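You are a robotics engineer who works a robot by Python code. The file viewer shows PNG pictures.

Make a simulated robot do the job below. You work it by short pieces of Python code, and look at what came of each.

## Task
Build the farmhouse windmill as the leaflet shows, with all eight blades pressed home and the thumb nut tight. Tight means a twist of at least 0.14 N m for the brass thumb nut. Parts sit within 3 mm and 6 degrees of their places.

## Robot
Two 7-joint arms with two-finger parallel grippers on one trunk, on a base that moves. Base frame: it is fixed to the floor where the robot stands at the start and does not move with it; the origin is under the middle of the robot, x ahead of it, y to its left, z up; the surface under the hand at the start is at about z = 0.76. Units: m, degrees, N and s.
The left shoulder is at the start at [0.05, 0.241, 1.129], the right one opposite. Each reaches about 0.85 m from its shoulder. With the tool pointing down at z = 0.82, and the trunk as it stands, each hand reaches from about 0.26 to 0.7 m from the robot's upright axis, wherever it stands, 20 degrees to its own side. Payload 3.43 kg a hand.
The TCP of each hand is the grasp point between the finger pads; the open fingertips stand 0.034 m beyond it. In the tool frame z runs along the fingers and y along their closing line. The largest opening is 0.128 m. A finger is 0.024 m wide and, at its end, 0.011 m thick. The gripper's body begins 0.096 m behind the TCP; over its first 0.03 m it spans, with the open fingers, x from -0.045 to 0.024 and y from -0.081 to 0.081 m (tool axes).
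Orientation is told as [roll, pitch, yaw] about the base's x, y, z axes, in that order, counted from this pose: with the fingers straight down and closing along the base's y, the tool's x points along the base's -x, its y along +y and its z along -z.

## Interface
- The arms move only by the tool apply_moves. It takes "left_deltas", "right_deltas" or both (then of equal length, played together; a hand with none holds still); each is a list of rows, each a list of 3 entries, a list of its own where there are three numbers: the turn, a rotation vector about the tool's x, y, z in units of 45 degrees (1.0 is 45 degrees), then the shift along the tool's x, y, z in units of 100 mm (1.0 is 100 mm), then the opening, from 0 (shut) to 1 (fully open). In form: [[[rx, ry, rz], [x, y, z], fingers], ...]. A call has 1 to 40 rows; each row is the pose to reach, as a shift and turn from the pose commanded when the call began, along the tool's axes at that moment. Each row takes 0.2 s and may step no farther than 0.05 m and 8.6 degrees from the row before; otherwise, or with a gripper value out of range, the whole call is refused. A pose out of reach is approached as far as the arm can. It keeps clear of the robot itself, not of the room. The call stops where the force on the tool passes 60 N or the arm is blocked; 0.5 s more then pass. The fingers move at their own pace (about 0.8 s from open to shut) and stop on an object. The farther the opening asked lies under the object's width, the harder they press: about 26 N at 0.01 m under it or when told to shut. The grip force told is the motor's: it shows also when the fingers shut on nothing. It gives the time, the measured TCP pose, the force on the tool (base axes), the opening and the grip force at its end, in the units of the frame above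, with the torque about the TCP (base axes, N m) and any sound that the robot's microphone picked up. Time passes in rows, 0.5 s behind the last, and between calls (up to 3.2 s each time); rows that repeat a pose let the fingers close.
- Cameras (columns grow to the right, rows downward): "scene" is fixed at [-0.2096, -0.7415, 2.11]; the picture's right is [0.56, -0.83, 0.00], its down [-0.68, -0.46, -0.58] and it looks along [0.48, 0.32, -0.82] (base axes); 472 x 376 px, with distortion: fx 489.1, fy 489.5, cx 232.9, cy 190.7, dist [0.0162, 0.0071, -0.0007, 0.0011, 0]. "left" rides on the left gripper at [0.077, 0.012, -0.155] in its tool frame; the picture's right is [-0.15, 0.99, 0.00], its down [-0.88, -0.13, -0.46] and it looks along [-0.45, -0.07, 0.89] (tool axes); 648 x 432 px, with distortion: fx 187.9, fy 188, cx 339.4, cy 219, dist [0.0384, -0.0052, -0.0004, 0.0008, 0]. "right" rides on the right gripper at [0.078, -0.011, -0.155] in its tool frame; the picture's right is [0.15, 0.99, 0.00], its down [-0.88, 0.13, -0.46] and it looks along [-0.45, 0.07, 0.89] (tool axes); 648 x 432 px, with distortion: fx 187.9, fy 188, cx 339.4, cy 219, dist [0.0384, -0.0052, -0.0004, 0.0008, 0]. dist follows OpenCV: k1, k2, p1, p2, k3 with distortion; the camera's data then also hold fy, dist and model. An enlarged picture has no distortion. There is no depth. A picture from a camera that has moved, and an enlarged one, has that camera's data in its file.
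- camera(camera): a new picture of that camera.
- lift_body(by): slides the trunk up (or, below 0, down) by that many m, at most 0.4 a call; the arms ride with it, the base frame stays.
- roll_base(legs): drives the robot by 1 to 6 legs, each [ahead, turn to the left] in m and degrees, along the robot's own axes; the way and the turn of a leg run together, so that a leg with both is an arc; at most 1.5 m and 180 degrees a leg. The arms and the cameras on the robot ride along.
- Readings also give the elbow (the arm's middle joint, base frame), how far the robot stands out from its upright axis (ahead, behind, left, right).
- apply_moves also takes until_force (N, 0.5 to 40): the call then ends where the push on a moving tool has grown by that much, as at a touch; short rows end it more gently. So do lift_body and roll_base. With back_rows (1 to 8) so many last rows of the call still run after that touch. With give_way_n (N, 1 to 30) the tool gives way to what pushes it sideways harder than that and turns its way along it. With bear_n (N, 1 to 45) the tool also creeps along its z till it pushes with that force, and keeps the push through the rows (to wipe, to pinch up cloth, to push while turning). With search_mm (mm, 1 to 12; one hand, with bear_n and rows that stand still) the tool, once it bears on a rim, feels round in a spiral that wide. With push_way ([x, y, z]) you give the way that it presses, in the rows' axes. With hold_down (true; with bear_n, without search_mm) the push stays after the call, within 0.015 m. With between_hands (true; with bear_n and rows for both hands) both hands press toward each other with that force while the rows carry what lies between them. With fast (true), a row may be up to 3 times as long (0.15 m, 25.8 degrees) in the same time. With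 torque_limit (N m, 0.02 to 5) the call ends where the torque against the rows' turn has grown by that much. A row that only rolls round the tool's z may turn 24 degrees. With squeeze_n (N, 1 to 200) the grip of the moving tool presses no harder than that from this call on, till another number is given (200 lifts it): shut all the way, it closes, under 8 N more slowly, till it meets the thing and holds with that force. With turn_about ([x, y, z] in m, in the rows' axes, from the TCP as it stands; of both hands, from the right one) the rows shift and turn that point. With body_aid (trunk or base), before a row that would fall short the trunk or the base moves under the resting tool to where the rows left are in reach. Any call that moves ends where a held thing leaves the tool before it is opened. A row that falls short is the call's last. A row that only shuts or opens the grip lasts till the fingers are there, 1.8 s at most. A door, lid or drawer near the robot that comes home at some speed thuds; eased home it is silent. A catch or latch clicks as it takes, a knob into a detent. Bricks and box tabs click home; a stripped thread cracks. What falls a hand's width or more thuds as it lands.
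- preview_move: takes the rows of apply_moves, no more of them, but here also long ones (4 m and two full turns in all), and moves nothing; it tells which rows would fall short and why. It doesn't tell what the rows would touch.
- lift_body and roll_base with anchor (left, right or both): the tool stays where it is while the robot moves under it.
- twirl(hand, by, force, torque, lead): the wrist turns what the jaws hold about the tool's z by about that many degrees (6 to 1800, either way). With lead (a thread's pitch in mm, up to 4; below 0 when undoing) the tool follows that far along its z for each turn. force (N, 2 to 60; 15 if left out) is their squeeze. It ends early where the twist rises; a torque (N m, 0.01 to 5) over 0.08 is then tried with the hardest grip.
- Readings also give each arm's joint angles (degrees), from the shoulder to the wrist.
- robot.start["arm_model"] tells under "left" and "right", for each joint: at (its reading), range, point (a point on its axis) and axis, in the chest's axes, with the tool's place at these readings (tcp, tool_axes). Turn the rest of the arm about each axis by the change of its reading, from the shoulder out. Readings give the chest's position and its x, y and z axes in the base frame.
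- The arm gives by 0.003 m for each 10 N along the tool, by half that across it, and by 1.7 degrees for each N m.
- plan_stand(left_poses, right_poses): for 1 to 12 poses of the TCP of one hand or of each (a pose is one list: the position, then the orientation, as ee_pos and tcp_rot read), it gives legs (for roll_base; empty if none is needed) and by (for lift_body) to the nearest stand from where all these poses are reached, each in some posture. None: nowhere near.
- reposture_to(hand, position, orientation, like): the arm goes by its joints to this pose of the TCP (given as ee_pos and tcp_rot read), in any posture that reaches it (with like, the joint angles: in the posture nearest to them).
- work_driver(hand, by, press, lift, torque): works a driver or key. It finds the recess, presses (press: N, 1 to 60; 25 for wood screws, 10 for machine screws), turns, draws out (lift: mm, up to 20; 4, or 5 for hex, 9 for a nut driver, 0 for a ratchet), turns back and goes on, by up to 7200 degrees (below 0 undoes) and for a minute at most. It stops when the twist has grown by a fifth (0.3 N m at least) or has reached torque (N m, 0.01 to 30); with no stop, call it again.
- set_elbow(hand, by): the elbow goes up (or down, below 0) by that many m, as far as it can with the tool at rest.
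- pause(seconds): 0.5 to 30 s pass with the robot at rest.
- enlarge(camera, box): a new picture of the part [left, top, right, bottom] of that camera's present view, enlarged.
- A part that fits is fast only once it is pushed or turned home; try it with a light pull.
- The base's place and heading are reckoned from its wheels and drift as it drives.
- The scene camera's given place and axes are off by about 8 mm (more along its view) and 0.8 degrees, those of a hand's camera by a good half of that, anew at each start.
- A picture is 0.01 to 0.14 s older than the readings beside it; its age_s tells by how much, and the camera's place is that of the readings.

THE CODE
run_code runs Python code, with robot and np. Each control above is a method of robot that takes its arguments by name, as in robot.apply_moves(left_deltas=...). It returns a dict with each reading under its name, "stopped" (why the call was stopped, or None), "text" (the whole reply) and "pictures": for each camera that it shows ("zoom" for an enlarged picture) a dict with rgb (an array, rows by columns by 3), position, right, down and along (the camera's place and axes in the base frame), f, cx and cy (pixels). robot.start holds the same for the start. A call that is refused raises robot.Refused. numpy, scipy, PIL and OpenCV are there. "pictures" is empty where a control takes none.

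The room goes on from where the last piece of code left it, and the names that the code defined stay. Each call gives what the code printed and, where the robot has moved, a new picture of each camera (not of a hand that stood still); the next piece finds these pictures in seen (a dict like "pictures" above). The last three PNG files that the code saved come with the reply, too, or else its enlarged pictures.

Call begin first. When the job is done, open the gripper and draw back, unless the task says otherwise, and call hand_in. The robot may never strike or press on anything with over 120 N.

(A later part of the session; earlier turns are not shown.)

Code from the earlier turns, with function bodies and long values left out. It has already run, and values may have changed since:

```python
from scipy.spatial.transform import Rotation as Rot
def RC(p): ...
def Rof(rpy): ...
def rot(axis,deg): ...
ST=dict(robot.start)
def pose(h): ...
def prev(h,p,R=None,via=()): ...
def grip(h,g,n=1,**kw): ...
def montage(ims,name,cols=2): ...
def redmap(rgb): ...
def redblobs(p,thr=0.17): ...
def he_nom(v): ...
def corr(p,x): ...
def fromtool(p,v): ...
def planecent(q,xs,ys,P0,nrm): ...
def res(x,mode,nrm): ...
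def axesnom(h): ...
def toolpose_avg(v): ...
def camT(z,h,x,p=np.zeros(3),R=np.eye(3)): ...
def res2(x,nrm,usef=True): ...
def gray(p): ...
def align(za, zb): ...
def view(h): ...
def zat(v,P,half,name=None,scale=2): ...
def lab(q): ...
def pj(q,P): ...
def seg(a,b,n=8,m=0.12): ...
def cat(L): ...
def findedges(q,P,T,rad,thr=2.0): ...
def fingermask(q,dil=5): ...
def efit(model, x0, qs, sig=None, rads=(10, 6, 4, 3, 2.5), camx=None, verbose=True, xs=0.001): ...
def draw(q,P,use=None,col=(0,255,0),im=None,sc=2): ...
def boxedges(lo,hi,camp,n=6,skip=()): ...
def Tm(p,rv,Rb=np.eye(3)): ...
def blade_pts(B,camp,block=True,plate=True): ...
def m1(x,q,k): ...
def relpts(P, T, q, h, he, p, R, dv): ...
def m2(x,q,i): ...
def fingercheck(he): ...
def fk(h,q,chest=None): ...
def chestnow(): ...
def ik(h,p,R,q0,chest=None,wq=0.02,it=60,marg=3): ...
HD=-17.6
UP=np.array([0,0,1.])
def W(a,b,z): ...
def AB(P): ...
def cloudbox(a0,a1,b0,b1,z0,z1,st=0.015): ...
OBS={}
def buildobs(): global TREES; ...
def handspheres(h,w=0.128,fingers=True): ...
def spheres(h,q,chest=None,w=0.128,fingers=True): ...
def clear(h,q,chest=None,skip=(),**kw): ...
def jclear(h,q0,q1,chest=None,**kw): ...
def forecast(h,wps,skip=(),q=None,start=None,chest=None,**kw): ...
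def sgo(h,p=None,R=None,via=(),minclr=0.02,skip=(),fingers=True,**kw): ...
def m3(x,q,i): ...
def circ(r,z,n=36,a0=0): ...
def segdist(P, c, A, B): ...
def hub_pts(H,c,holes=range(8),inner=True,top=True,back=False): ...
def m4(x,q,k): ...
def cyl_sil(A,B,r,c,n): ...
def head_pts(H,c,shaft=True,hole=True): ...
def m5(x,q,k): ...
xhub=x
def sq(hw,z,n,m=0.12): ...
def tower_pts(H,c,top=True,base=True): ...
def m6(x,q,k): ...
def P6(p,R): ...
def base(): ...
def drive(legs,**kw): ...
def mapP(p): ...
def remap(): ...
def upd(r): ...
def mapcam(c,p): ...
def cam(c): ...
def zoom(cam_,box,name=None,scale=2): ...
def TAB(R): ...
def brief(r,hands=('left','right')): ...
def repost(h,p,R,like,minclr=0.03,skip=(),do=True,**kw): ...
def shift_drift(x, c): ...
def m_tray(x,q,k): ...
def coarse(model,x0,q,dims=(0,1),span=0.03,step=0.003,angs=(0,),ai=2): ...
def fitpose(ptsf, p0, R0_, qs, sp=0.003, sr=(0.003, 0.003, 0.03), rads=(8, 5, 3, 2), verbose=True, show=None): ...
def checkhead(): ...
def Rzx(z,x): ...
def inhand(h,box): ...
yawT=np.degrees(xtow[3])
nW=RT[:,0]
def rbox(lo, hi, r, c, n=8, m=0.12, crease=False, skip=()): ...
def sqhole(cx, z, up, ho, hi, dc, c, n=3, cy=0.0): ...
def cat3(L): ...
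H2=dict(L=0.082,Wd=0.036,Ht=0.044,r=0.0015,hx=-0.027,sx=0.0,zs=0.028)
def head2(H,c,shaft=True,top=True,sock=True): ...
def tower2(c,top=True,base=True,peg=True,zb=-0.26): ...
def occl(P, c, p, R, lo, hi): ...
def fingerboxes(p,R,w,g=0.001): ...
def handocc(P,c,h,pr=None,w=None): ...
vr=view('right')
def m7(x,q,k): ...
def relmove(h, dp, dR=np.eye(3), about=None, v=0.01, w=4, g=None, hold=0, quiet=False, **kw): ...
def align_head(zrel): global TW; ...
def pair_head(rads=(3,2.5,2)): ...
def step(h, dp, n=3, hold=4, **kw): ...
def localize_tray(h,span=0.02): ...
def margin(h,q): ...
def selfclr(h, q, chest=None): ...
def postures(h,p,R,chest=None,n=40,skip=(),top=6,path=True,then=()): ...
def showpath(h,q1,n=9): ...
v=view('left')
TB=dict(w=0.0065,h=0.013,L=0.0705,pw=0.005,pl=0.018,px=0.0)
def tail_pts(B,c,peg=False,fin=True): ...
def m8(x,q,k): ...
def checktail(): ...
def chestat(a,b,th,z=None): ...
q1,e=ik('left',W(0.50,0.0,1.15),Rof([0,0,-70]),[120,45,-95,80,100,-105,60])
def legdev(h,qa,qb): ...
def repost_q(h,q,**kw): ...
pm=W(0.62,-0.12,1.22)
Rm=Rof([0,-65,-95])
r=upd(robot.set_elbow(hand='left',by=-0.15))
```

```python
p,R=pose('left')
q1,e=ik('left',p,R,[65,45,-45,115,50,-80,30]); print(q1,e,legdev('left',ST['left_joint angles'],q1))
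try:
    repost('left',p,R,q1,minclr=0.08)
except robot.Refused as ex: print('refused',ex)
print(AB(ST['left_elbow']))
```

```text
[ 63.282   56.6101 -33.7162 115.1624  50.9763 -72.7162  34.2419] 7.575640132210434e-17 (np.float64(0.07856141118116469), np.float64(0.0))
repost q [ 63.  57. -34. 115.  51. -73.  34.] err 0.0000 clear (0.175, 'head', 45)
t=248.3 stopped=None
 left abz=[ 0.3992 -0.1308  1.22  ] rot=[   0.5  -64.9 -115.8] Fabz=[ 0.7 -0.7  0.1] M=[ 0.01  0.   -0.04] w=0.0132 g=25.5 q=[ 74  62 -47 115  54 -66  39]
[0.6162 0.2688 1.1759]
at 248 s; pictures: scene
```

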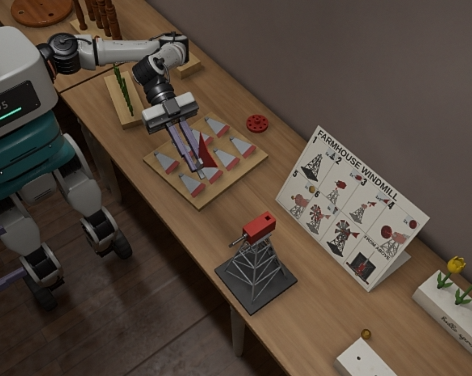

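```python
r=upd(robot.set_elbow(hand='left',by=0.10)); brief(r,('left',))
sgo('left',W(0.50,0.06,1.17),Rof([0,0,yawT]),via=[(W(0.48,0.02,1.17),Rof([0,-15,-90]))],v=0.03,w=7)
drive([[0.30,0]])
localize_tray('left',span=0.012)
```

```text
t=250.2 stopped=None
 left abz=[ 0.3994 -0.1306  1.2205] rot=[   0.5  -65.  -115.8] Fabz=[-0.1  0.9 -1. ] M=[0.01 0.   0.02] w=0.0132 g=25.6 q=[ 118   68 -102  115   60  -50   52]
t=254.3 stopped=None
 left abz=[0.4997 0.0599 1.1681] rot=[ -0.1   0.1 -18.8] Fabz=[-0.3 -0.2 -0.1] M=[ 0.01  0.03 -0.01] w=0.0132 g=25.5 q=[ 133   66 -108   96  110 -109  118]
  forecast (0.191, 'head', 45) now (0.227, 'stems', 2)
t=256.4 stopped=None
 left abz=[ 0.5131 -0.23    1.1686] rot=[ -0.1   0.2 -18.6] Fabz=[-0.5 -0.4  0.4] M=[0.   0.02 0.02] w=0.0132 g=26.0 q=[ 133   66 -108   96  110 -109  118]
 right abz=[-0.0642 -0.2912  1.0834] rot=[-70.6 -89.6  49.8] Fabz=[-0.5 -0.4  0.6] M=[-0.02  0.   -0.03] w=0.1282 g=0.0 q=[ 54  71 -68  97  -7  61  78]
base [   0.1556    0.1254 -105.7863] [  0.1104   0.1666 -88.1863] [0.527, 0.28, 0.582, 0.592]
fit ['735/736 med0.60 in637']
drift [-0.  0.  0. -0.]
base [  0.1104   0.1661 -88.1863]
at 257 s; pictures: scene, right, left, c.png
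```

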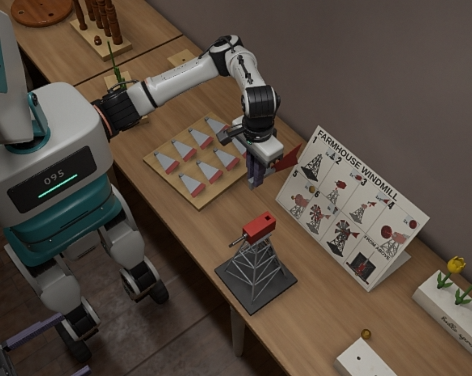

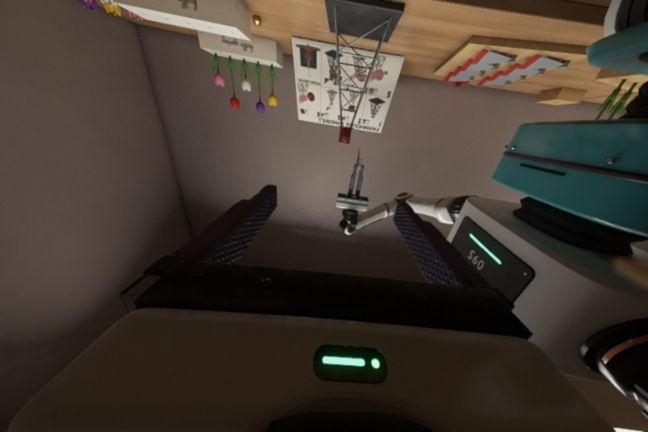

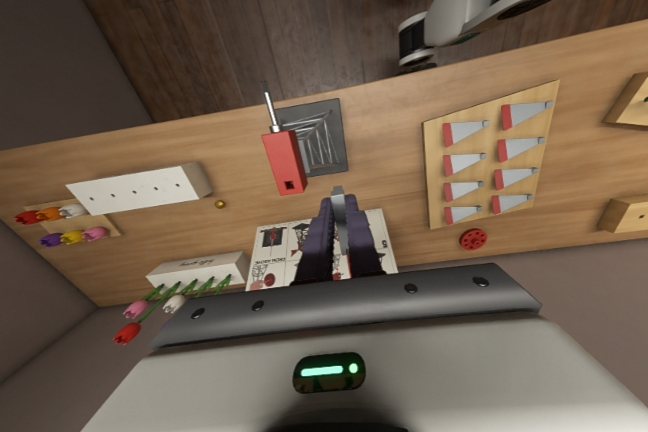

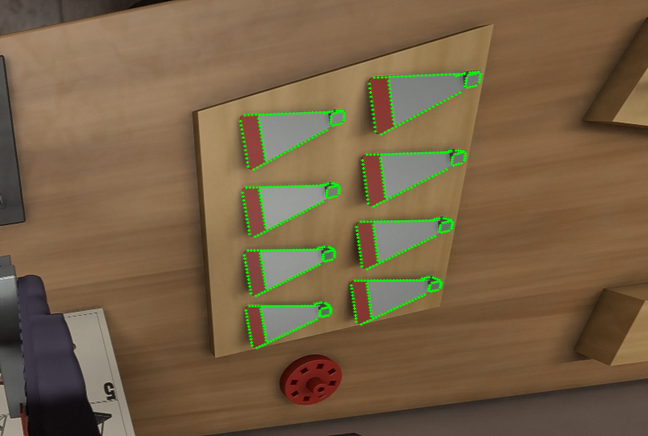

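```python
def efit(model,x0,qs,sig,rads=(10,6,4,3,2.5),verbose=True,xinit=None):
    x0=np.array(x0,float); x=x0.copy() if xinit is None else np.array(xinit,float); sig=np.array(sig,float); n=len(x)
    for rad in rads:
        M=[]
        for k,q in enumerate(qs):
            P,T,use=model(x,q,k); e,nn,ok=findedges(q,P,T,rad); M.append((e,nn,ok&use,use))
        def f(x): return np.concatenate([(((pj(q,model(x,q,k)[0])-m[0])*m[1]).sum(1))[m[2]] for k,(q,m) in enumerate(zip(qs,M))])
        r0=f(x); J=np.zeros((len(r0),n))
        for i in range(n):
            h=min(sig[i]*0.01,1e-5); d=np.zeros(n); d[i]=h; J[:,i]=(f(x+d)-r0)/h*sig[i]
        u=np.zeros(n); u0=(x-x0)/sig; c=max(0.5,rad/5)
        for it in range(12):
            cc=max(c,rad*0.6**it); r=r0+J@u; w=1/(1+(r/cc)**2)/0.49
            A=J.T@(J*w[:,None])+np.eye(n); u=np.linalg.solve(A,-J.T@(w*r0)-u0)
        x=x+u*sig
    info=[]
    for k,(q,m) in enumerate(zip(qs,M)):
        r=((pj(q,model(x,q,k)[0])-m[0])*m[1]).sum(1)[m[2]]; info.append('%d/%d med%.2f in%d'%(m[2].sum(),m[3].sum(),np.median(np.abs(r)) if len(r) else -1,(np.abs(r)<1).sum()))
    efit.info=info; efit.inl=sum(int(s.split('in')[1]) for s in info)/max(1,sum(m[3].sum() for m in M))
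    if verbose: print('fit',info)
    return x,np.sqrt(np.diag(np.linalg.inv(A)))*sig
localize_tray('left',span=0.006)
PHD=W(0.4712,-0.3005,1.0187); RHD=rot([0,0,1],161.3)
vl=view('left'); ql=zat(vl,PHD+[0,0,0.03]-nW*0.02,55)
p_,R_,sd=fitpose(lambda c:head2(H2,c,sock=False),PHD,RHD,[ql],sp=np.array([0.003,0.003,0.0005]),sr=(0.005,0.005,0.02),rads=(12,8,5,3,2),show='a.png'); print(AB(p_),Rot.from_matrix(R_).as_euler('xyz',degrees=True))
Rl=Rzx(W(0.7,-0.7,-0.25),[0,0,-1]); pl=W(0.385,-0.19,1.11)
print(forecast('right',[(pl,Rl)])); prev('right',pl,Rl);
```

```text
fit ['736/736 med0.14 in701']
drift [-0.9734  0.8086  0.1176  0.5057]
base [  0.1099   0.1617 -87.804 ]
fit ['96/96 med0.14 in94']
[ 0.4722 -0.3009  1.0189] [ -0.058    0.0229 161.3982]
((0.056, 'shaft', 44), np.float64(1.7830906265421858e-11), array([ 87.6514, -12.7842, -95.9307, 110.8771,   9.599 , -80.2911,  91.9571]))
every row is in reach
at 258 s; pictures: scene, c.png, a.png
```

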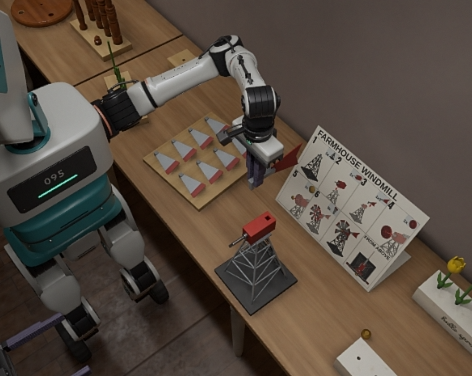

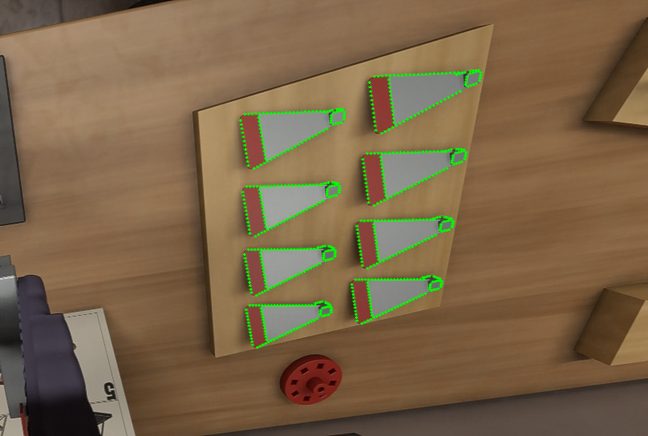

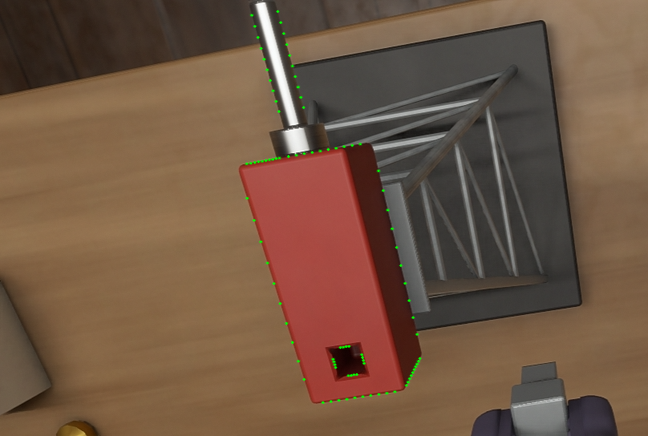

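```python
PHD,RHD=p_,rot([0,0,1],Rot.from_matrix(R_).as_euler('xyz',degrees=True)[2]); yawT=Rot.from_matrix(R_).as_euler('xyz',degrees=True)[2]-180
nW=-RHD[:,0]; tW=-RHD[:,1]
HOLE=PHD+RHD@[H2['hx'],0,H2['Ht']]
# tail in the hand, as grasped
pTt=np.array([0.011,0,0.0368]); RTt=Rof([0,0,HD-90]).T@rot([0,0,1],HD-90)@rot([0,1,0],2.3)
Rtail=rot([0,0,1],yawT); Rg=Rtail@RTt.T
sgo('left',HOLE+[0,0,0.034]-Rg@pTt,Rg,v=0.02,hold=2,skip=('head',))
Rl=Rzx(W(0.62,-0.75,-0.1),[0,0,-1]); pl=W(0.39,-0.18,1.15)
sgo('right',pl,Rl,via=[(W(0.22,-0.2,1.15),Rzx(W(0.8,-0.5,0),[0,0,-1]))],hold=2,v=0.035)
vr=view('right'); print(AB(vr['cam']['position'])); qr=zat(vr,HOLE+[0,0,0.015]+nW*0.015,36,'a.png')
```

```text
t=259.9 stopped=None
 left abz=[ 0.511  -0.299   1.1347] rot=[ -0.1  -2.4 -18.7] Fabz=[-0.1  0.1 -0.4] M=[-0.01  0.01 -0.04] w=0.0132 g=26.1 q=[ 124   56 -109   85  105 -102  114]
  forecast (0.065, 'tower', 45) now (0.065, 'tower', 44)
Traceback (most recent call last):
  File "code78", line 10, in <module>
    sgo('right',pl,Rl,via=[(W(0.22,-0.2,1.15),Rzx(W(0.8,-0.5,0),[0,0,-1]))],hold=2,v=0.035)
    ~~~^^^^^^^^^^^^^^^^^^^^^^^^^^^^^^^^^^^^^^^^^^^^^^^^^^^^^^^^^^^^^^^^^^^^^^^^^^^^^^^^^^^^
  File "code28", line 18, in sgo
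    if not t.startswith('every row'): raise Exception(t)
                                      ^^^^^^^^^^^^^^^^^^
Exception: right hand would fall short: row 11 (row 11: the arm would meet the robot's body; short by 0.038 m and 4.0 degrees; the last pose is in reach with the trunk moved by -0.2 m; with body_aid the robot looks for a place from which the rows are in reach)
at 260 s; pictures: scene, left
```

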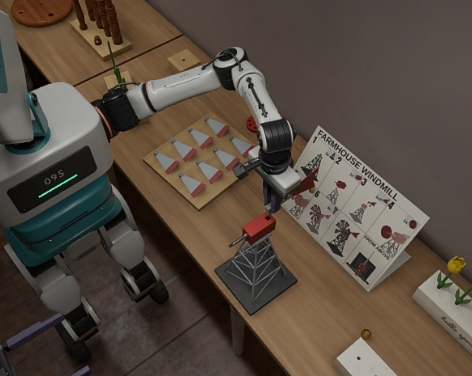

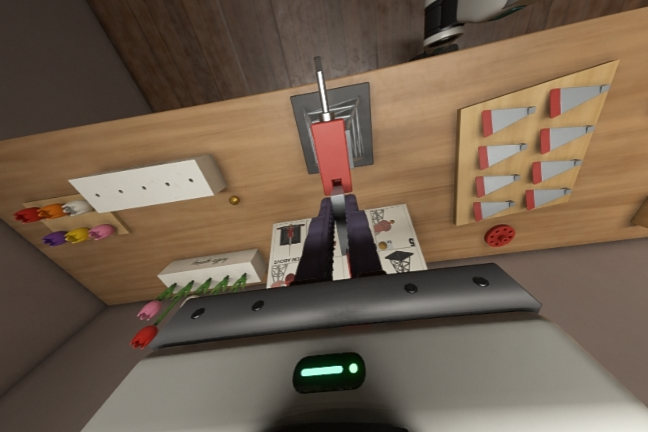

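```python
Rl=Rzx(W(0.72,-0.66,-0.2),[0,0,-1]); pl=W(0.375,-0.20,1.13)
sgo('right',pl,Rl,via=[(W(0.22,-0.23,1.13),Rzx(W(0.85,-0.4,-0.1),[0,0,-1]))],hold=2,v=0.035)
vr=view('right'); print(AB(vr['cam']['position'])); qr=zat(vr,HOLE+[0,0,0.015]+nW*0.015,36,'a.png')
```

```text
t=263.4 stopped=None
 right abz=[ 0.3745 -0.2001  1.1294] rot=[  0.3 -78.5 -60.4] Fabz=[ 0.4  0.  -0.1] M=[-0.    0.01  0.01] w=0.1282 g=0.1 q=[ 90  -8 -97 114   7 -76  93]
  forecast (0.07, 'shaft', 44) now (0.07, 'shaft', 44)
[ 0.2432 -0.0939  1.084 ]
at 264 s; pictures: scene, right, a.png
```

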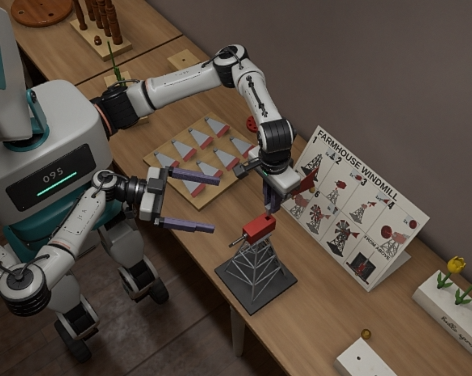

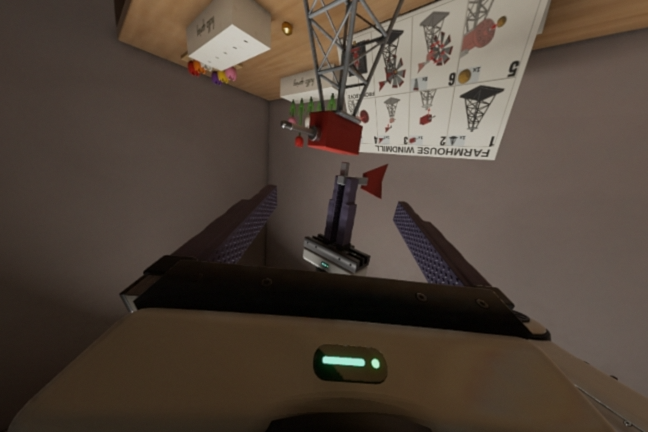

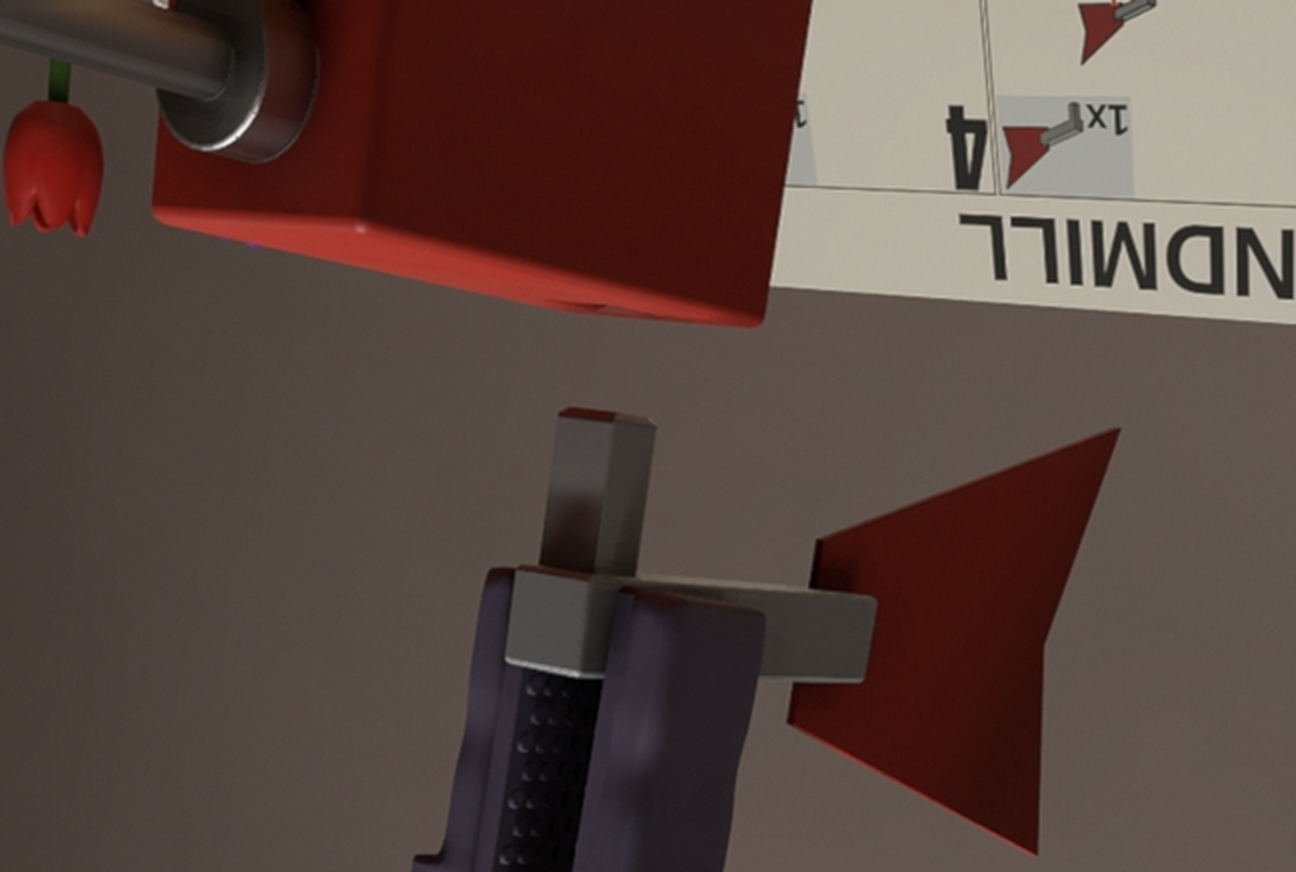

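```python
def multifit(bodies,qs,ex0=(),exsig=(),rads=(8,5,3,2),show='a.png',camsig=(0.0008,0.002),verbose=True,hands=('left','right'),showk=None):
    # bodies: dicts p,R,f(c,ex,k),sp,sr,occ(P,c in own frame)->hidden; views of the second hand get their own offset
    nb=len(bodies); ne=len(ex0); hs=[]
    for q in qs:
        if q.get('id',q['h']) not in hs: hs.append(q.get('id',q['h']))
    Uc={}
    def poses(x): return [(b['p']+b['R']@x[6*i:6*i+3],b['R']@Rot.from_rotvec(x[6*i+3:6*i+6]).as_matrix()) for i,b in enumerate(bodies)]
    def m(x,q,k):
        c=q['position']; ex=x[6*nb:6*nb+ne]; PS=poses(x); L=[]
        for b,(p,R) in zip(bodies,PS):
            P,T,U=b['f'](R.T@(c-p),ex,k); L.append((P@R.T+p,T@R.T,U))
        if k not in Uc:
            Us=[]
            for i,(P,T,U) in enumerate(L):
                U=U.copy()
                for j,(b,(p,R)) in enumerate(zip(bodies,PS)):
                    if j!=i and b.get('occ'): U&=~b['occ']((P-p)@R,R.T@(c-p))
                for h in hands:
                    if 'occ' in q: U&=~handocc(P,c,h,*q['occ'][h])
                    else: U&=~handocc(P,c,h)
                Us.append(U)
            Uc[k]=np.concatenate(Us)
        P=np.vstack([l[0] for l in L]); T=np.vstack([l[1] for l in L])
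        j=hs.index(q.get('id',q['h']))
        if j>0:
            o=6*nb+ne+6*(j-1); P=(P-c)@Rot.from_rotvec(x[o+3:o+6]).as_matrix().T+c+x[o:o+3]
        return P,T,Uc[k]
    x0=np.r_[np.zeros(6*nb),ex0,np.zeros(6*(len(hs)-1))]
    sig=np.concatenate([np.r_[np.ones(3)*b['sp'],np.ones(3)*b['sr']] for b in bodies]+[np.array(exsig,float)]+[np.r_[[camsig[0]]*3,[camsig[1]]*3]]*(len(hs)-1))
    x,sd=efit(m,x0,qs,sig,rads=rads,verbose=verbose)
    if show: montage([draw(q,m(x,q,k)[0],m(x,q,k)[2],sc=1) for k,q in enumerate(qs) if showk is None or k in showk],show,cols=min(2,len(qs)))
    multifit.x=x; multifit.sd=sd
    return poses(x),x[6*nb:6*nb+ne]
def boxocc(*boxes):
    def f(P,c):
        o=np.zeros(len(P),bool)
        for lo,hi in boxes: o|=occl(P,c,np.zeros(3),np.eye(3),lo,hi)
        return o
    return f
def body_head(sp=(0.002,0.002,0.0006),sr=(0.004,0.004,0.01),**kw):
    return dict(p=PHD,R=RHD,sp=np.array(sp),sr=np.array(sr),f=lambda c,ex,k:head2(H2,c,sock=False,**kw),occ=boxocc(([-0.042,-0.019,0],[0.042,0.019,0.0455])))
TB.update(pl=0.021,pw=0.005,px=0.0005)
def pair_tail(free=False):
    vl=view('left'); vr=view('right'); pL,RL=vl['pa'],vl['Ra']
    qs=[zat(vl,HOLE-nW*0.025,52),zat(vr,HOLE+[0,0,0.005],40)]
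    def f(c,ex,k):
        B=dict(TB); B['px'],B['pl']=ex; return tail_pts(B,c,peg=True)
    tail=dict(p=pL+RL@pTt,R=RL@RTt,sp=0.001,sr=0.015,f=f,occ=boxocc(([-0.0075,-0.0075,0],[0.15,0.0075,0.015]),([-0.006,-0.006,-0.023],[0.006,0.006,0])))
    (ph,Rh),(pt,Rt)=(r:=multifit([body_head(),tail],qs,[TB['px'],TB['pl']],[0.001,0.002] if free else [1e-6,1e-6]))[0]
    TB['px'],TB['pl']=r[1]
    tip=pt+Rt@[TB['px'],0,-0.022]; hole=ph+Rh@[H2['hx'],0,H2['Ht']]; Rn=Rh@rot([0,0,1],180)
    print('ex',r[1]*1000,'tip rel hole mm',Rn.T@(tip-hole)*1000,'rot',np.degrees(Rot.from_matrix(Rn.T@Rt).as_rotvec()),'in tool',RL.T@(pt-pL)*1000,'head',AB(ph),'cam',multifit.x[-6:]*1000)
    return tip,hole,Rn,Rt,RL.T@(pt-pL),RL.T@Rt
tip,hole,Rn,Rt,pTt,RTt=pair_tail(True)
```

```text
fit ['88/117 med0.11 in82', '129/147 med0.18 in126']
ex [ 1.4722 21.6281] tip rel hole mm [ 2.5415  1.2175 13.0581] rot [ 0.5664 -0.2377  0.7384] in tool [11.3738 -0.2955 35.6913] head [ 0.472  -0.3004  1.0188] cam [ 0.4405 -1.1603 -0.1809 -0.5639 -0.6755 -0.8161]
at 265 s; pictures: scene, a.png
```

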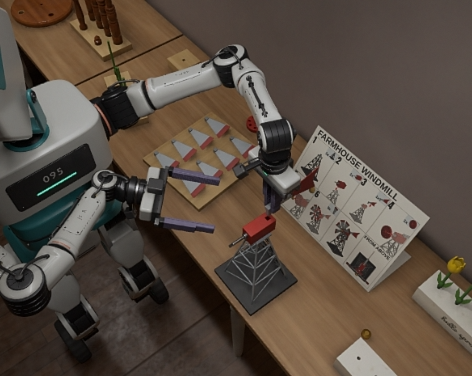

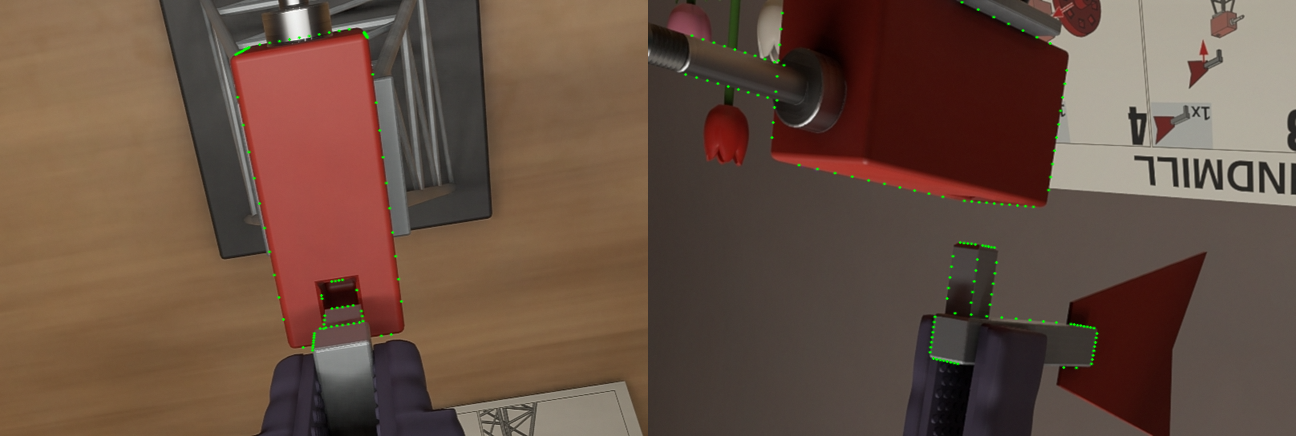

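```python
relmove('left',hole+[0,0,0.003]-tip,Rn@Rt.T,about=tip,v=0.005,hold=2)
tip,hole,Rn,Rt,pTt,RTt=pair_tail()
d_=hole+[0,0,0.001]-tip
if np.linalg.norm(d_[:2])>0.0004: step('left',d_,hold=2); tip,hole,Rn,Rt,pTt,RTt=pair_tail()
r=relmove('left',np.array([0,0,-0.028]),v=0.002,until_force=5)
vr=view('right'); brief(upd(robot.pause(seconds=1)),('left',)); zat(vr,HOLE+[0,0,0.005]+nW*0.015,30,'b.png',1);
```

```text
t=266.1 stopped=None
 left abz=[ 0.5079 -0.3     1.125 ] rot=[ -0.4  -2.  -19.2] Fabz=[-0.6 -0.3 -0.3] M=[-0.01  0.02  0.02] w=0.0132 g=25.5 q=[ 122   58 -109   87  104 -100  114]
fit ['72/104 med0.14 in71', '127/148 med0.16 in120']
ex [ 1.4722 21.6281] tip rel hole mm [-0.1219  0.0278  3.3334] rot [0.179  0.163  0.2855] in tool [11.3545 -0.333  35.6933] head [ 0.4722 -0.3004  1.0193] cam [ 0.4178 -1.1827 -0.5475  0.0568 -0.4503 -1.0868]
t=270.7 stopped=stopped in row 14 (left hand): the force on the tool changed by as much as was asked; the commanded pose now lies on the row's line, as far along as the tool got
 left abz=[ 0.5077 -0.3005  1.0991] rot=[ -0.3  -2.2 -19.2] Fabz=[-0.6 -0.4  0.6] M=[0.01 0.03 0.03] w=0.0132 g=26.2 q=[ 120   59 -110   89  103  -97  115]
  | stopped in row 14 (left hand): the force on the tool changed by as much as was asked; the commanded pose now lies on the row's line, as far along as the tool got
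t=272.2 stopped=None
 left abz=[ 0.5077 -0.3005  1.0991] rot=[ -0.3  -2.2 -19.2] Fabz=[-0.  -0.3 -0.2] M=[0.03 0.04 0.  ] w=0.0132 g=25.7 q=[ 120   59 -110   89  103  -97  115]
at 272 s; pictures: scene, left, a.png, b.png
```

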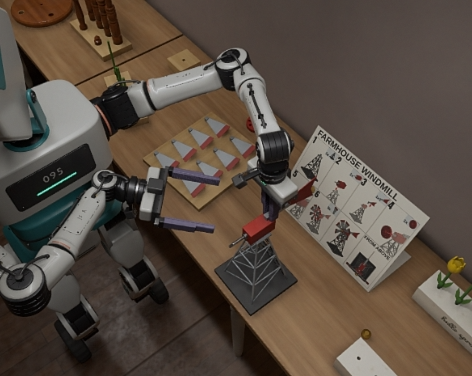

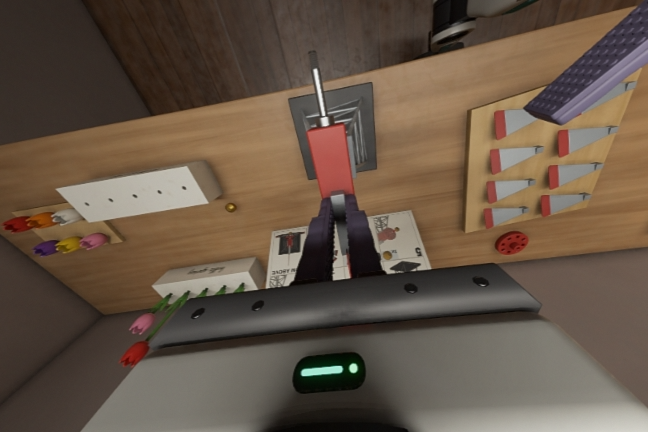

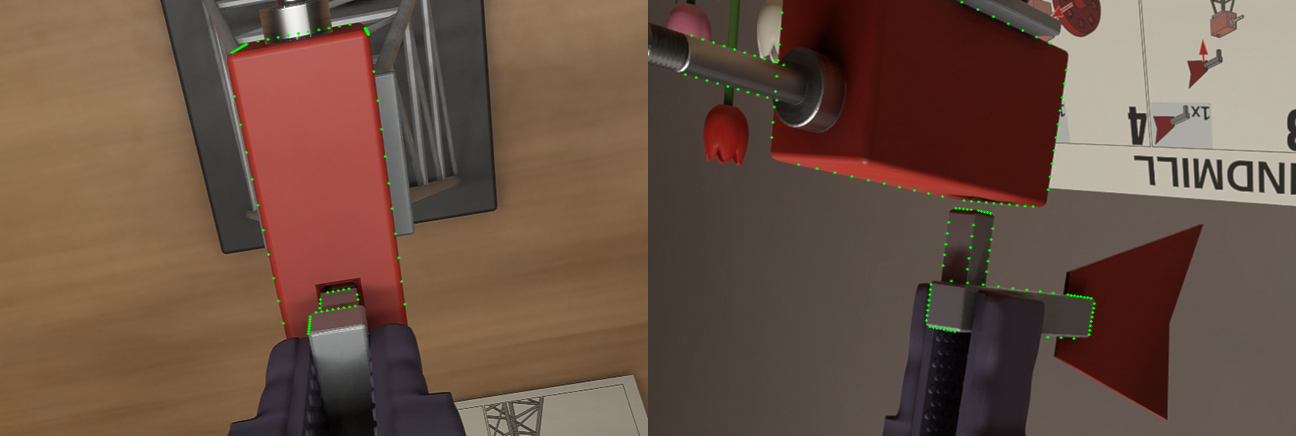

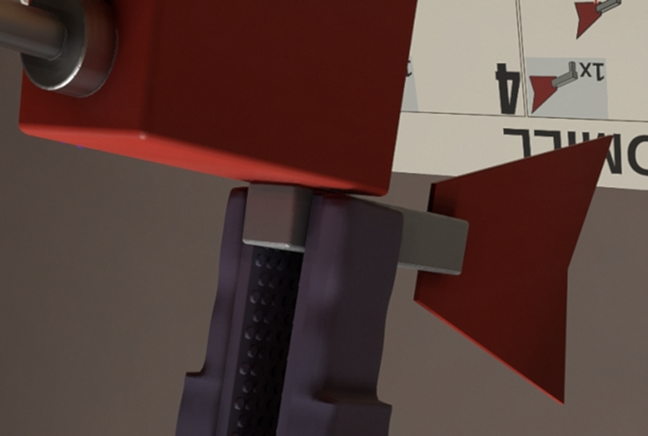

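```python
step('left',[0,0,-0.006],n=4); step('left',[0,0,0.006],n=3,hold=2)
grip('left',0.35,2)
relmove('left',np.array([0,0,0.075]),v=0.02,quiet=True)
vl=view('left'); vr=view('right')
qs=[zat(vl,HOLE-nW*0.015,52),zat(vr,HOLE+[0,0,-0.005]+nW*0.02,44)]
tail=dict(p=HOLE-nW*TB['px'],R=rot([0,0,1],yawT),sp=0.001,sr=0.02,f=lambda c,ex,k:tail_pts(TB,c),occ=boxocc(([-0.0075,-0.0075,0.001],[0.15,0.0075,0.015])))
((ph,Rh),(pt,Rt)),_=multifit([body_head(top=False),tail],qs,rads=(6,4,3,2))
Rn=Rh@rot([0,0,1],180); print('tail rel hole',Rn.T@(pt+Rt@[TB['px'],0,0]-ph-Rh@[H2['hx'],0,H2['Ht']])*1000,np.degrees(Rot.from_matrix(Rn.T@Rt).as_rotvec()),'head',AB(ph),Rot.from_matrix(Rh).as_euler('xyz',degrees=True))
def cloudT(x0,x1,y0,y1,z0,z1,st=0.01):
    # a box about the head's underside, x toward the wall
    G=cloudbox(x0,x1,y0,y1,z0,z1,st); return AB(G)@np.array([nW,tW,UP])+PHD
OBS['tail']=np.vstack([cloudT(0.02,0.10,-0.007,0.007,0.045,0.059),cloudT(0.09,0.135,-0.001,0.001,0.02,0.08),cloudT(0.135,0.185,-0.001,0.001,0.005,0.10)]); buildobs()
```

```text
t=273.9 stopped=None
 left abz=[ 0.5074 -0.3002  1.0991] rot=[ -0.8  -2.3 -19.2] Fabz=[ 3.4 -0.2 11.7] M=[ 0.02 -0.04  0.  ] w=0.0132 g=25.9 q=[ 120   59 -109   90  103  -97  115]
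t=275.6 stopped=None
 left abz=[ 0.5074 -0.3008  1.0991] rot=[ -0.3  -2.1 -19.1] Fabz=[1.8 0.6 1.3] M=[ 0.04 -0.05  0.03] w=0.0132 g=25.8 q=[ 120   59 -109   89  103  -97  115]
t=276.5 stopped=None
 left abz=[ 0.5062 -0.3011  1.0983] rot=[ -0.7  -2.  -19.2] Fabz=[-0.  -0.3  0.3] M=[ 0.01 -0.02  0.04] w=0.0454 g=0.0 q=[ 120   59 -109   90  103  -97  115]
fit ['75/113 med0.14 in72', '101/111 med0.13 in91']
tail rel hole [ 0.5747 -0.513  -1.1405] [-0.3531  1.1594  0.6986] head [ 0.4712 -0.3002  1.019 ] [ -0.073    0.0523 162.3023]
at 279 s; pictures: scene, left, a.png
```

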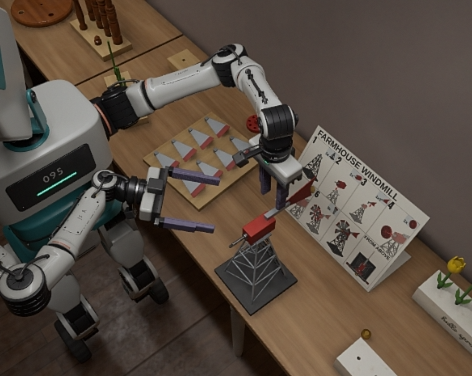

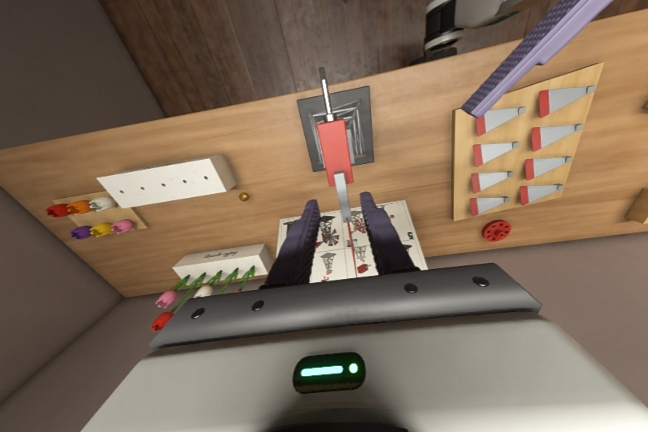

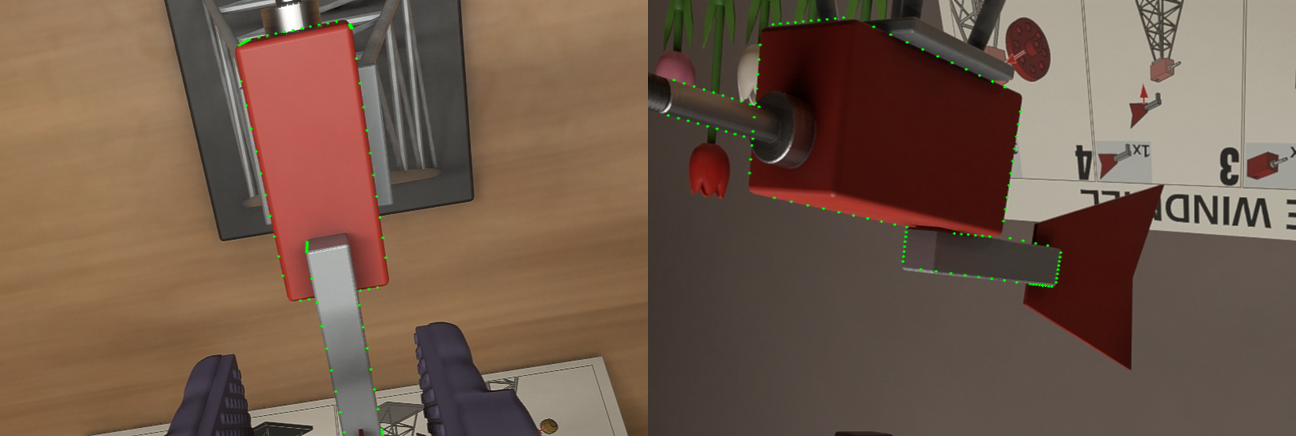

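```python
PHD=ph.copy(); yawT=Rot.from_matrix(Rh).as_euler('xyz',degrees=True)[2]-180; RHD=rot([0,0,1],yawT+180); nW=-RHD[:,0]; tW=-RHD[:,1]
sgo('right',W(0.15,-0.33,1.10),Rzx(W(1,-0.1,0),[0,0,-1]),quiet=True)
AX=PHD+[0,0,H2['zs']]      # a point on the shaft's axis; the shaft runs along -nW
for tau,psi in ((0,0),(30,0),(45,0),(30,45),(45,45),(30,90),(45,90)):
    off=UP*np.cos(np.radians(psi))+tW*np.sin(np.radians(psi))
    z=nW*np.cos(np.radians(tau))-off*np.sin(np.radians(tau))
    R=Rzx(z,off)   # camera on the side that was the lower one at the pick
    p0=AX-nW*0.125-z*0.028; p1=AX-nW*0.057-z*0.028
    print('tau',tau,'psi',psi); postures('left',p0,R,n=14,top=2,path=False,then=[(p1,None)],skip=('shaft',))
```

```text
tau 0 psi 0
tau 30 psi 0
tau 45 psi 0
tau 30 psi 45
[ 115   -1 -130  103   84 -112   26] marg 3 (0.02, 'tower', 44) self 0.08 elbow [ 0.34 -0.16  1.34] path None
[ 23 -19 -32 103  95 111 101] marg 4 (0.02, 'tower', 44) self -0.04 elbow [ 0.25 -0.01  0.96] path None
tau 45 psi 45
[  22  -16  -32  117  -71 -112  -86] marg 3 (0.02, 'tower', 44) self -0.04 elbow [ 0.26 -0.01  0.95] path None
tau 30 psi 90
[  14   -8  -42  103  -92 -101  -29] marg 14 (0.01, 'tower', 44) self -0.06 elbow [0.3  0.04 0.92] path None
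[  4 -20 -32 103  76  85 153] marg 3 (0.01, 'tower', 44) self -0.07 elbow [0.24 0.08 0.93] path None
tau 45 psi 90
[  3  -2 -42 118  93  86 148] marg 19 (0.01, 'tower', 44) self -0.05 elbow [0.33 0.09 0.91] path None
[ -3  -9 -36 118 -92 -76 -32] marg 14 (0.01, 'tower', 44) self -0.07 elbow [0.29 0.12 0.91] path None
at 281 s; pictures: scene, right
```

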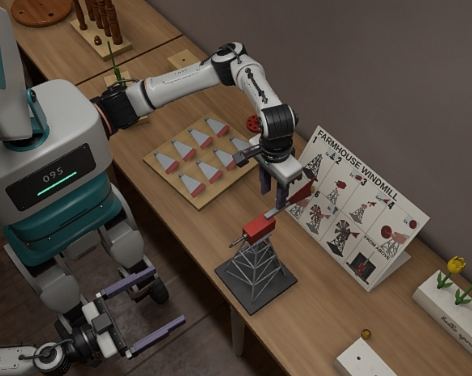

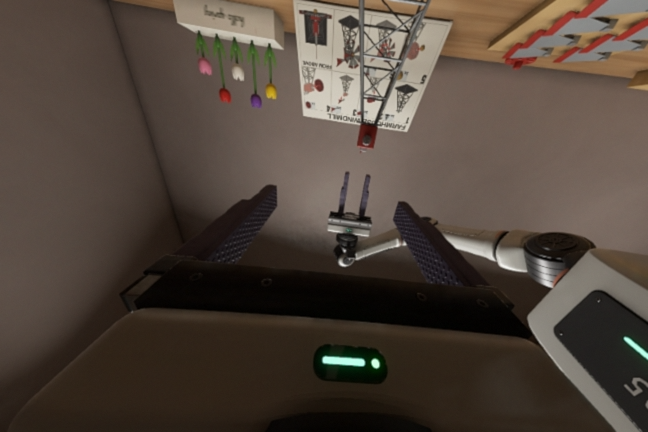

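```python
sgo('left',W(0.55,-0.10,1.18),Rof([0,0,-55]),quiet=True)
sgo('right',W(0.02,-0.25,1.15),Rzx(W(0.6,-0.6,-0.5),[0,0,-1]),quiet=True)
drive([[0,30]])
localize_tray('left',span=0.012)
yawHub=np.degrees(xhub[3])+135
sgo('left',xhub[:3]+[0,0,0.10],Rof([0,0,yawHub]),via=[(W(0.78,0.17,1.0),Rof([0,0,yawHub]))],g=0.88,hold=2,minclr=0.015)
v=view('left'); qhub2=zat(v,xhub[:3],42,'a.png')
```

```text
Traceback (most recent call last):
  File "code84", line 2, in <module>
    sgo('left',W(0.55,-0.10,1.18),Rof([0,0,-55]),quiet=True)
    ~~~^^^^^^^^^^^^^^^^^^^^^^^^^^^^^^^^^^^^^^^^^^^^^^^^^^^^^
  File "code28", line 18, in sgo
    if not t.startswith('every row'): raise Exception(t)
                                      ^^^^^^^^^^^^^^^^^^
Exception: left hand would fall short: row 5 (row 5: joint 1, 6 at its end (1 is at the shoulder); short by 0.038 m and 7.0 degrees; another posture of the arm reaches the last pose; with body_aid the robot looks for a place from which the rows are in reach)
at 281 s; pictures: scene
```

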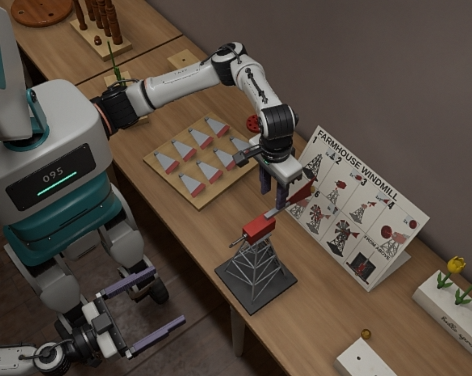

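```python
sgo('left',W(0.60,-0.08,1.08),Rof([0,0,-50]),via=[(W(0.53,-0.17,1.16),Rof([0,-5,-25]))],quiet=True)
sgo('right',W(0.02,-0.25,1.15),Rzx(W(0.6,-0.6,-0.5),[0,0,-1]),quiet=True)
drive([[0,30]])
localize_tray('left',span=0.012)
yawHub=np.degrees(xhub[3])+135
sgo('left',xhub[:3]+[0,0,0.10],Rof([0,0,yawHub]),via=[(W(0.78,0.17,1.0),Rof([0,0,yawHub]))],g=0.88,hold=2,minclr=0.015)
v=view('left'); qhub2=zat(v,xhub[:3],42,'a.png')
```

```text
Traceback (most recent call last):
  File "code85", line 2, in <module>
    sgo('left',W(0.60,-0.08,1.08),Rof([0,0,-50]),via=[(W(0.53,-0.17,1.16),Rof([0,-5,-25]))],quiet=True)
    ~~~^^^^^^^^^^^^^^^^^^^^^^^^^^^^^^^^^^^^^^^^^^^^^^^^^^^^^^^^^^^^^^^^^^^^^^^^^^^^^^^^^^^^^^^^^^^^^^^^
  File "code28", line 18, in sgo
    if not t.startswith('every row'): raise Exception(t)
                                      ^^^^^^^^^^^^^^^^^^
Exception: left hand would fall short: row 5, 6 (row 5: joint 1, 6 at its end (1 is at the shoulder); short by 0.035 m and 6.0 degrees; another posture of the arm reaches the last pose; with body_aid the robot looks for a place from which the rows are in reach)
at 281 s; pictures: scene
```

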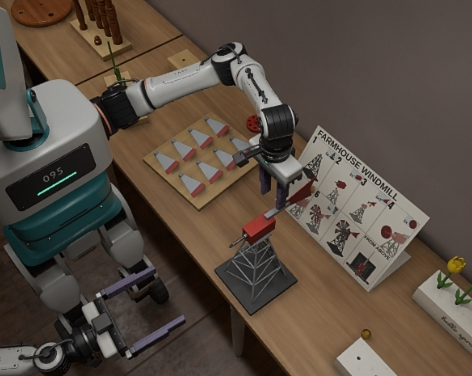

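```python
sgo('left',W(0.48,-0.14,1.07),Rof([0,0,-45]),via=[(W(0.49,-0.16,1.17),Rof([0,0,-25]))])
r=upd(robot.set_elbow(hand='left',by=-0.10)); brief(r,('left',)); print(AB(ST['left_elbow']))
sgo('right',W(0.02,-0.25,1.15),Rzx(W(0.6,-0.6,-0.5),[0,0,-1]))
```

```text
t=282.8 stopped=None
 left abz=[ 0.4809 -0.1382  1.0714] rot=[  0.2  -0.3 -45.3] Fabz=[0.5 0.4 0.6] M=[ 0.01 -0.03 -0.01] w=0.0454 g=0.1 q=[ 122   85 -103  128  104 -103  104]
  forecast (0.058, 'tail', 44) now (0.104, 'tower', 44)
t=285.3 stopped=None
 left abz=[ 0.4808 -0.1385  1.0712] rot=[  0.2  -0.2 -45.3] Fabz=[-0.6 -1.2 -0.3] M=[-0.    0.01  0.03] w=0.0454 g=0.0 q=[  52   79  -28  127  100 -114  107]
  | left hand out of reach, approached as far as the arm can: row 1
[0.6581 0.0699 1.1812]
Traceback (most recent call last):
  File "code86", line 4, in <module>
    sgo('right',W(0.02,-0.25,1.15),Rzx(W(0.6,-0.6,-0.5),[0,0,-1]))
    ~~~^^^^^^^^^^^^^^^^^^^^^^^^^^^^^^^^^^^^^^^^^^^^^^^^^^^^^^^^^^^
  File "code28", line 18, in sgo
    if not t.startswith('every row'): raise Exception(t)
                                      ^^^^^^^^^^^^^^^^^^
Exception: right hand would fall short: row 6 (row 6: joint 3, 4 at its end (1 is at the shoulder); short by 0.009 m and 3.0 degrees; the last pose is in reach with the trunk moved by -0.05 m; with body_aid the robot looks for a place from which the rows are in reach)
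at 285 s; pictures: scene, left
```

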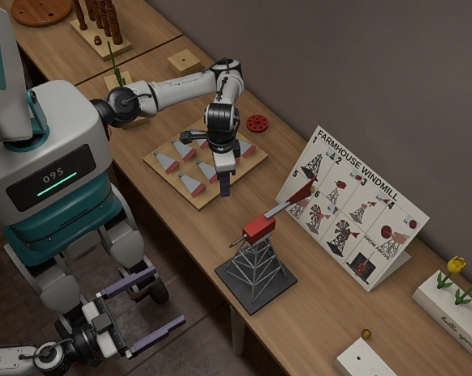

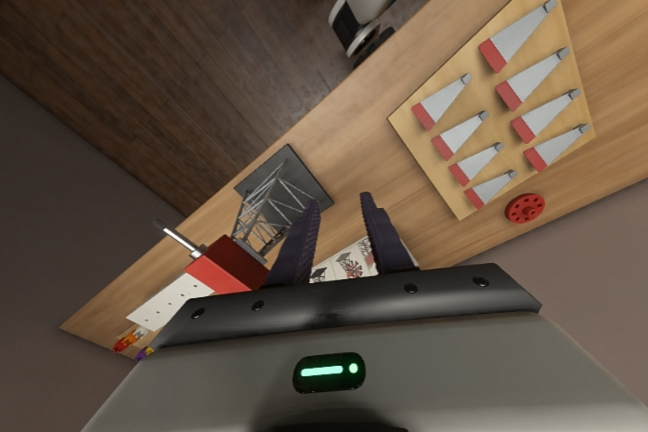

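```python
assert AB(ST['left_ee_pos'])[1]>-0.16
drive([[0,30]])
localize_tray('left',span=0.012)
yawHub=np.degrees(xhub[3])+135
sgo('left',xhub[:3]+[0,0,0.10],Rof([0,0,yawHub]),via=[(W(0.78,0.17,1.0),Rof([0,0,yawHub]))],g=0.88,hold=2,minclr=0.015)
v=view('left'); qhub2=zat(v,xhub[:3],42,'a.png')
```

```text
t=287.4 stopped=None
 left abz=[0.5827 0.0841 1.0722] rot=[  0.3  -0.2 -15.8] Fabz=[-0.3 -0.9  0.4] M=[ 0.01  0.   -0.03] w=0.0454 g=0.0 q=[  52   79  -28  127  100 -114  107]
 right abz=[ 0.3883 -0.2432  1.0981] rot=[-176.8  -89.7 -177. ] Fabz=[ 0.2 -0.1 -1. ] M=[ 0.05 -0.03 -0.02] w=0.1282 g=0.0 q=[ 60  43 -71  99 -23  30  92]
base [  0.1546   0.1224 -75.804 ] [  0.1104   0.1634 -58.204 ] [0.572, 0.28, 0.612, 0.507]
fit ['674/736 med0.10 in655']
drift [ 0.1347 -5.3343 -0.4808 -0.0638]
base [  0.1086   0.1642 -57.7232]
t=291.2 stopped=None
 left abz=[0.8703 0.1767 0.8768] rot=[ -0.1   0.1 -29.1] Fabz=[0.4 0.3 0.4] M=[-0.01 -0.02  0.  ] w=0.1129 g=0.1 q=[ 38  74 -39  61  80 -84  27]
  forecast (0.031, 'wall', 19) now (0.031, 'wall', 19)
at 292 s; pictures: scene, right, left, c.png, a.png
```

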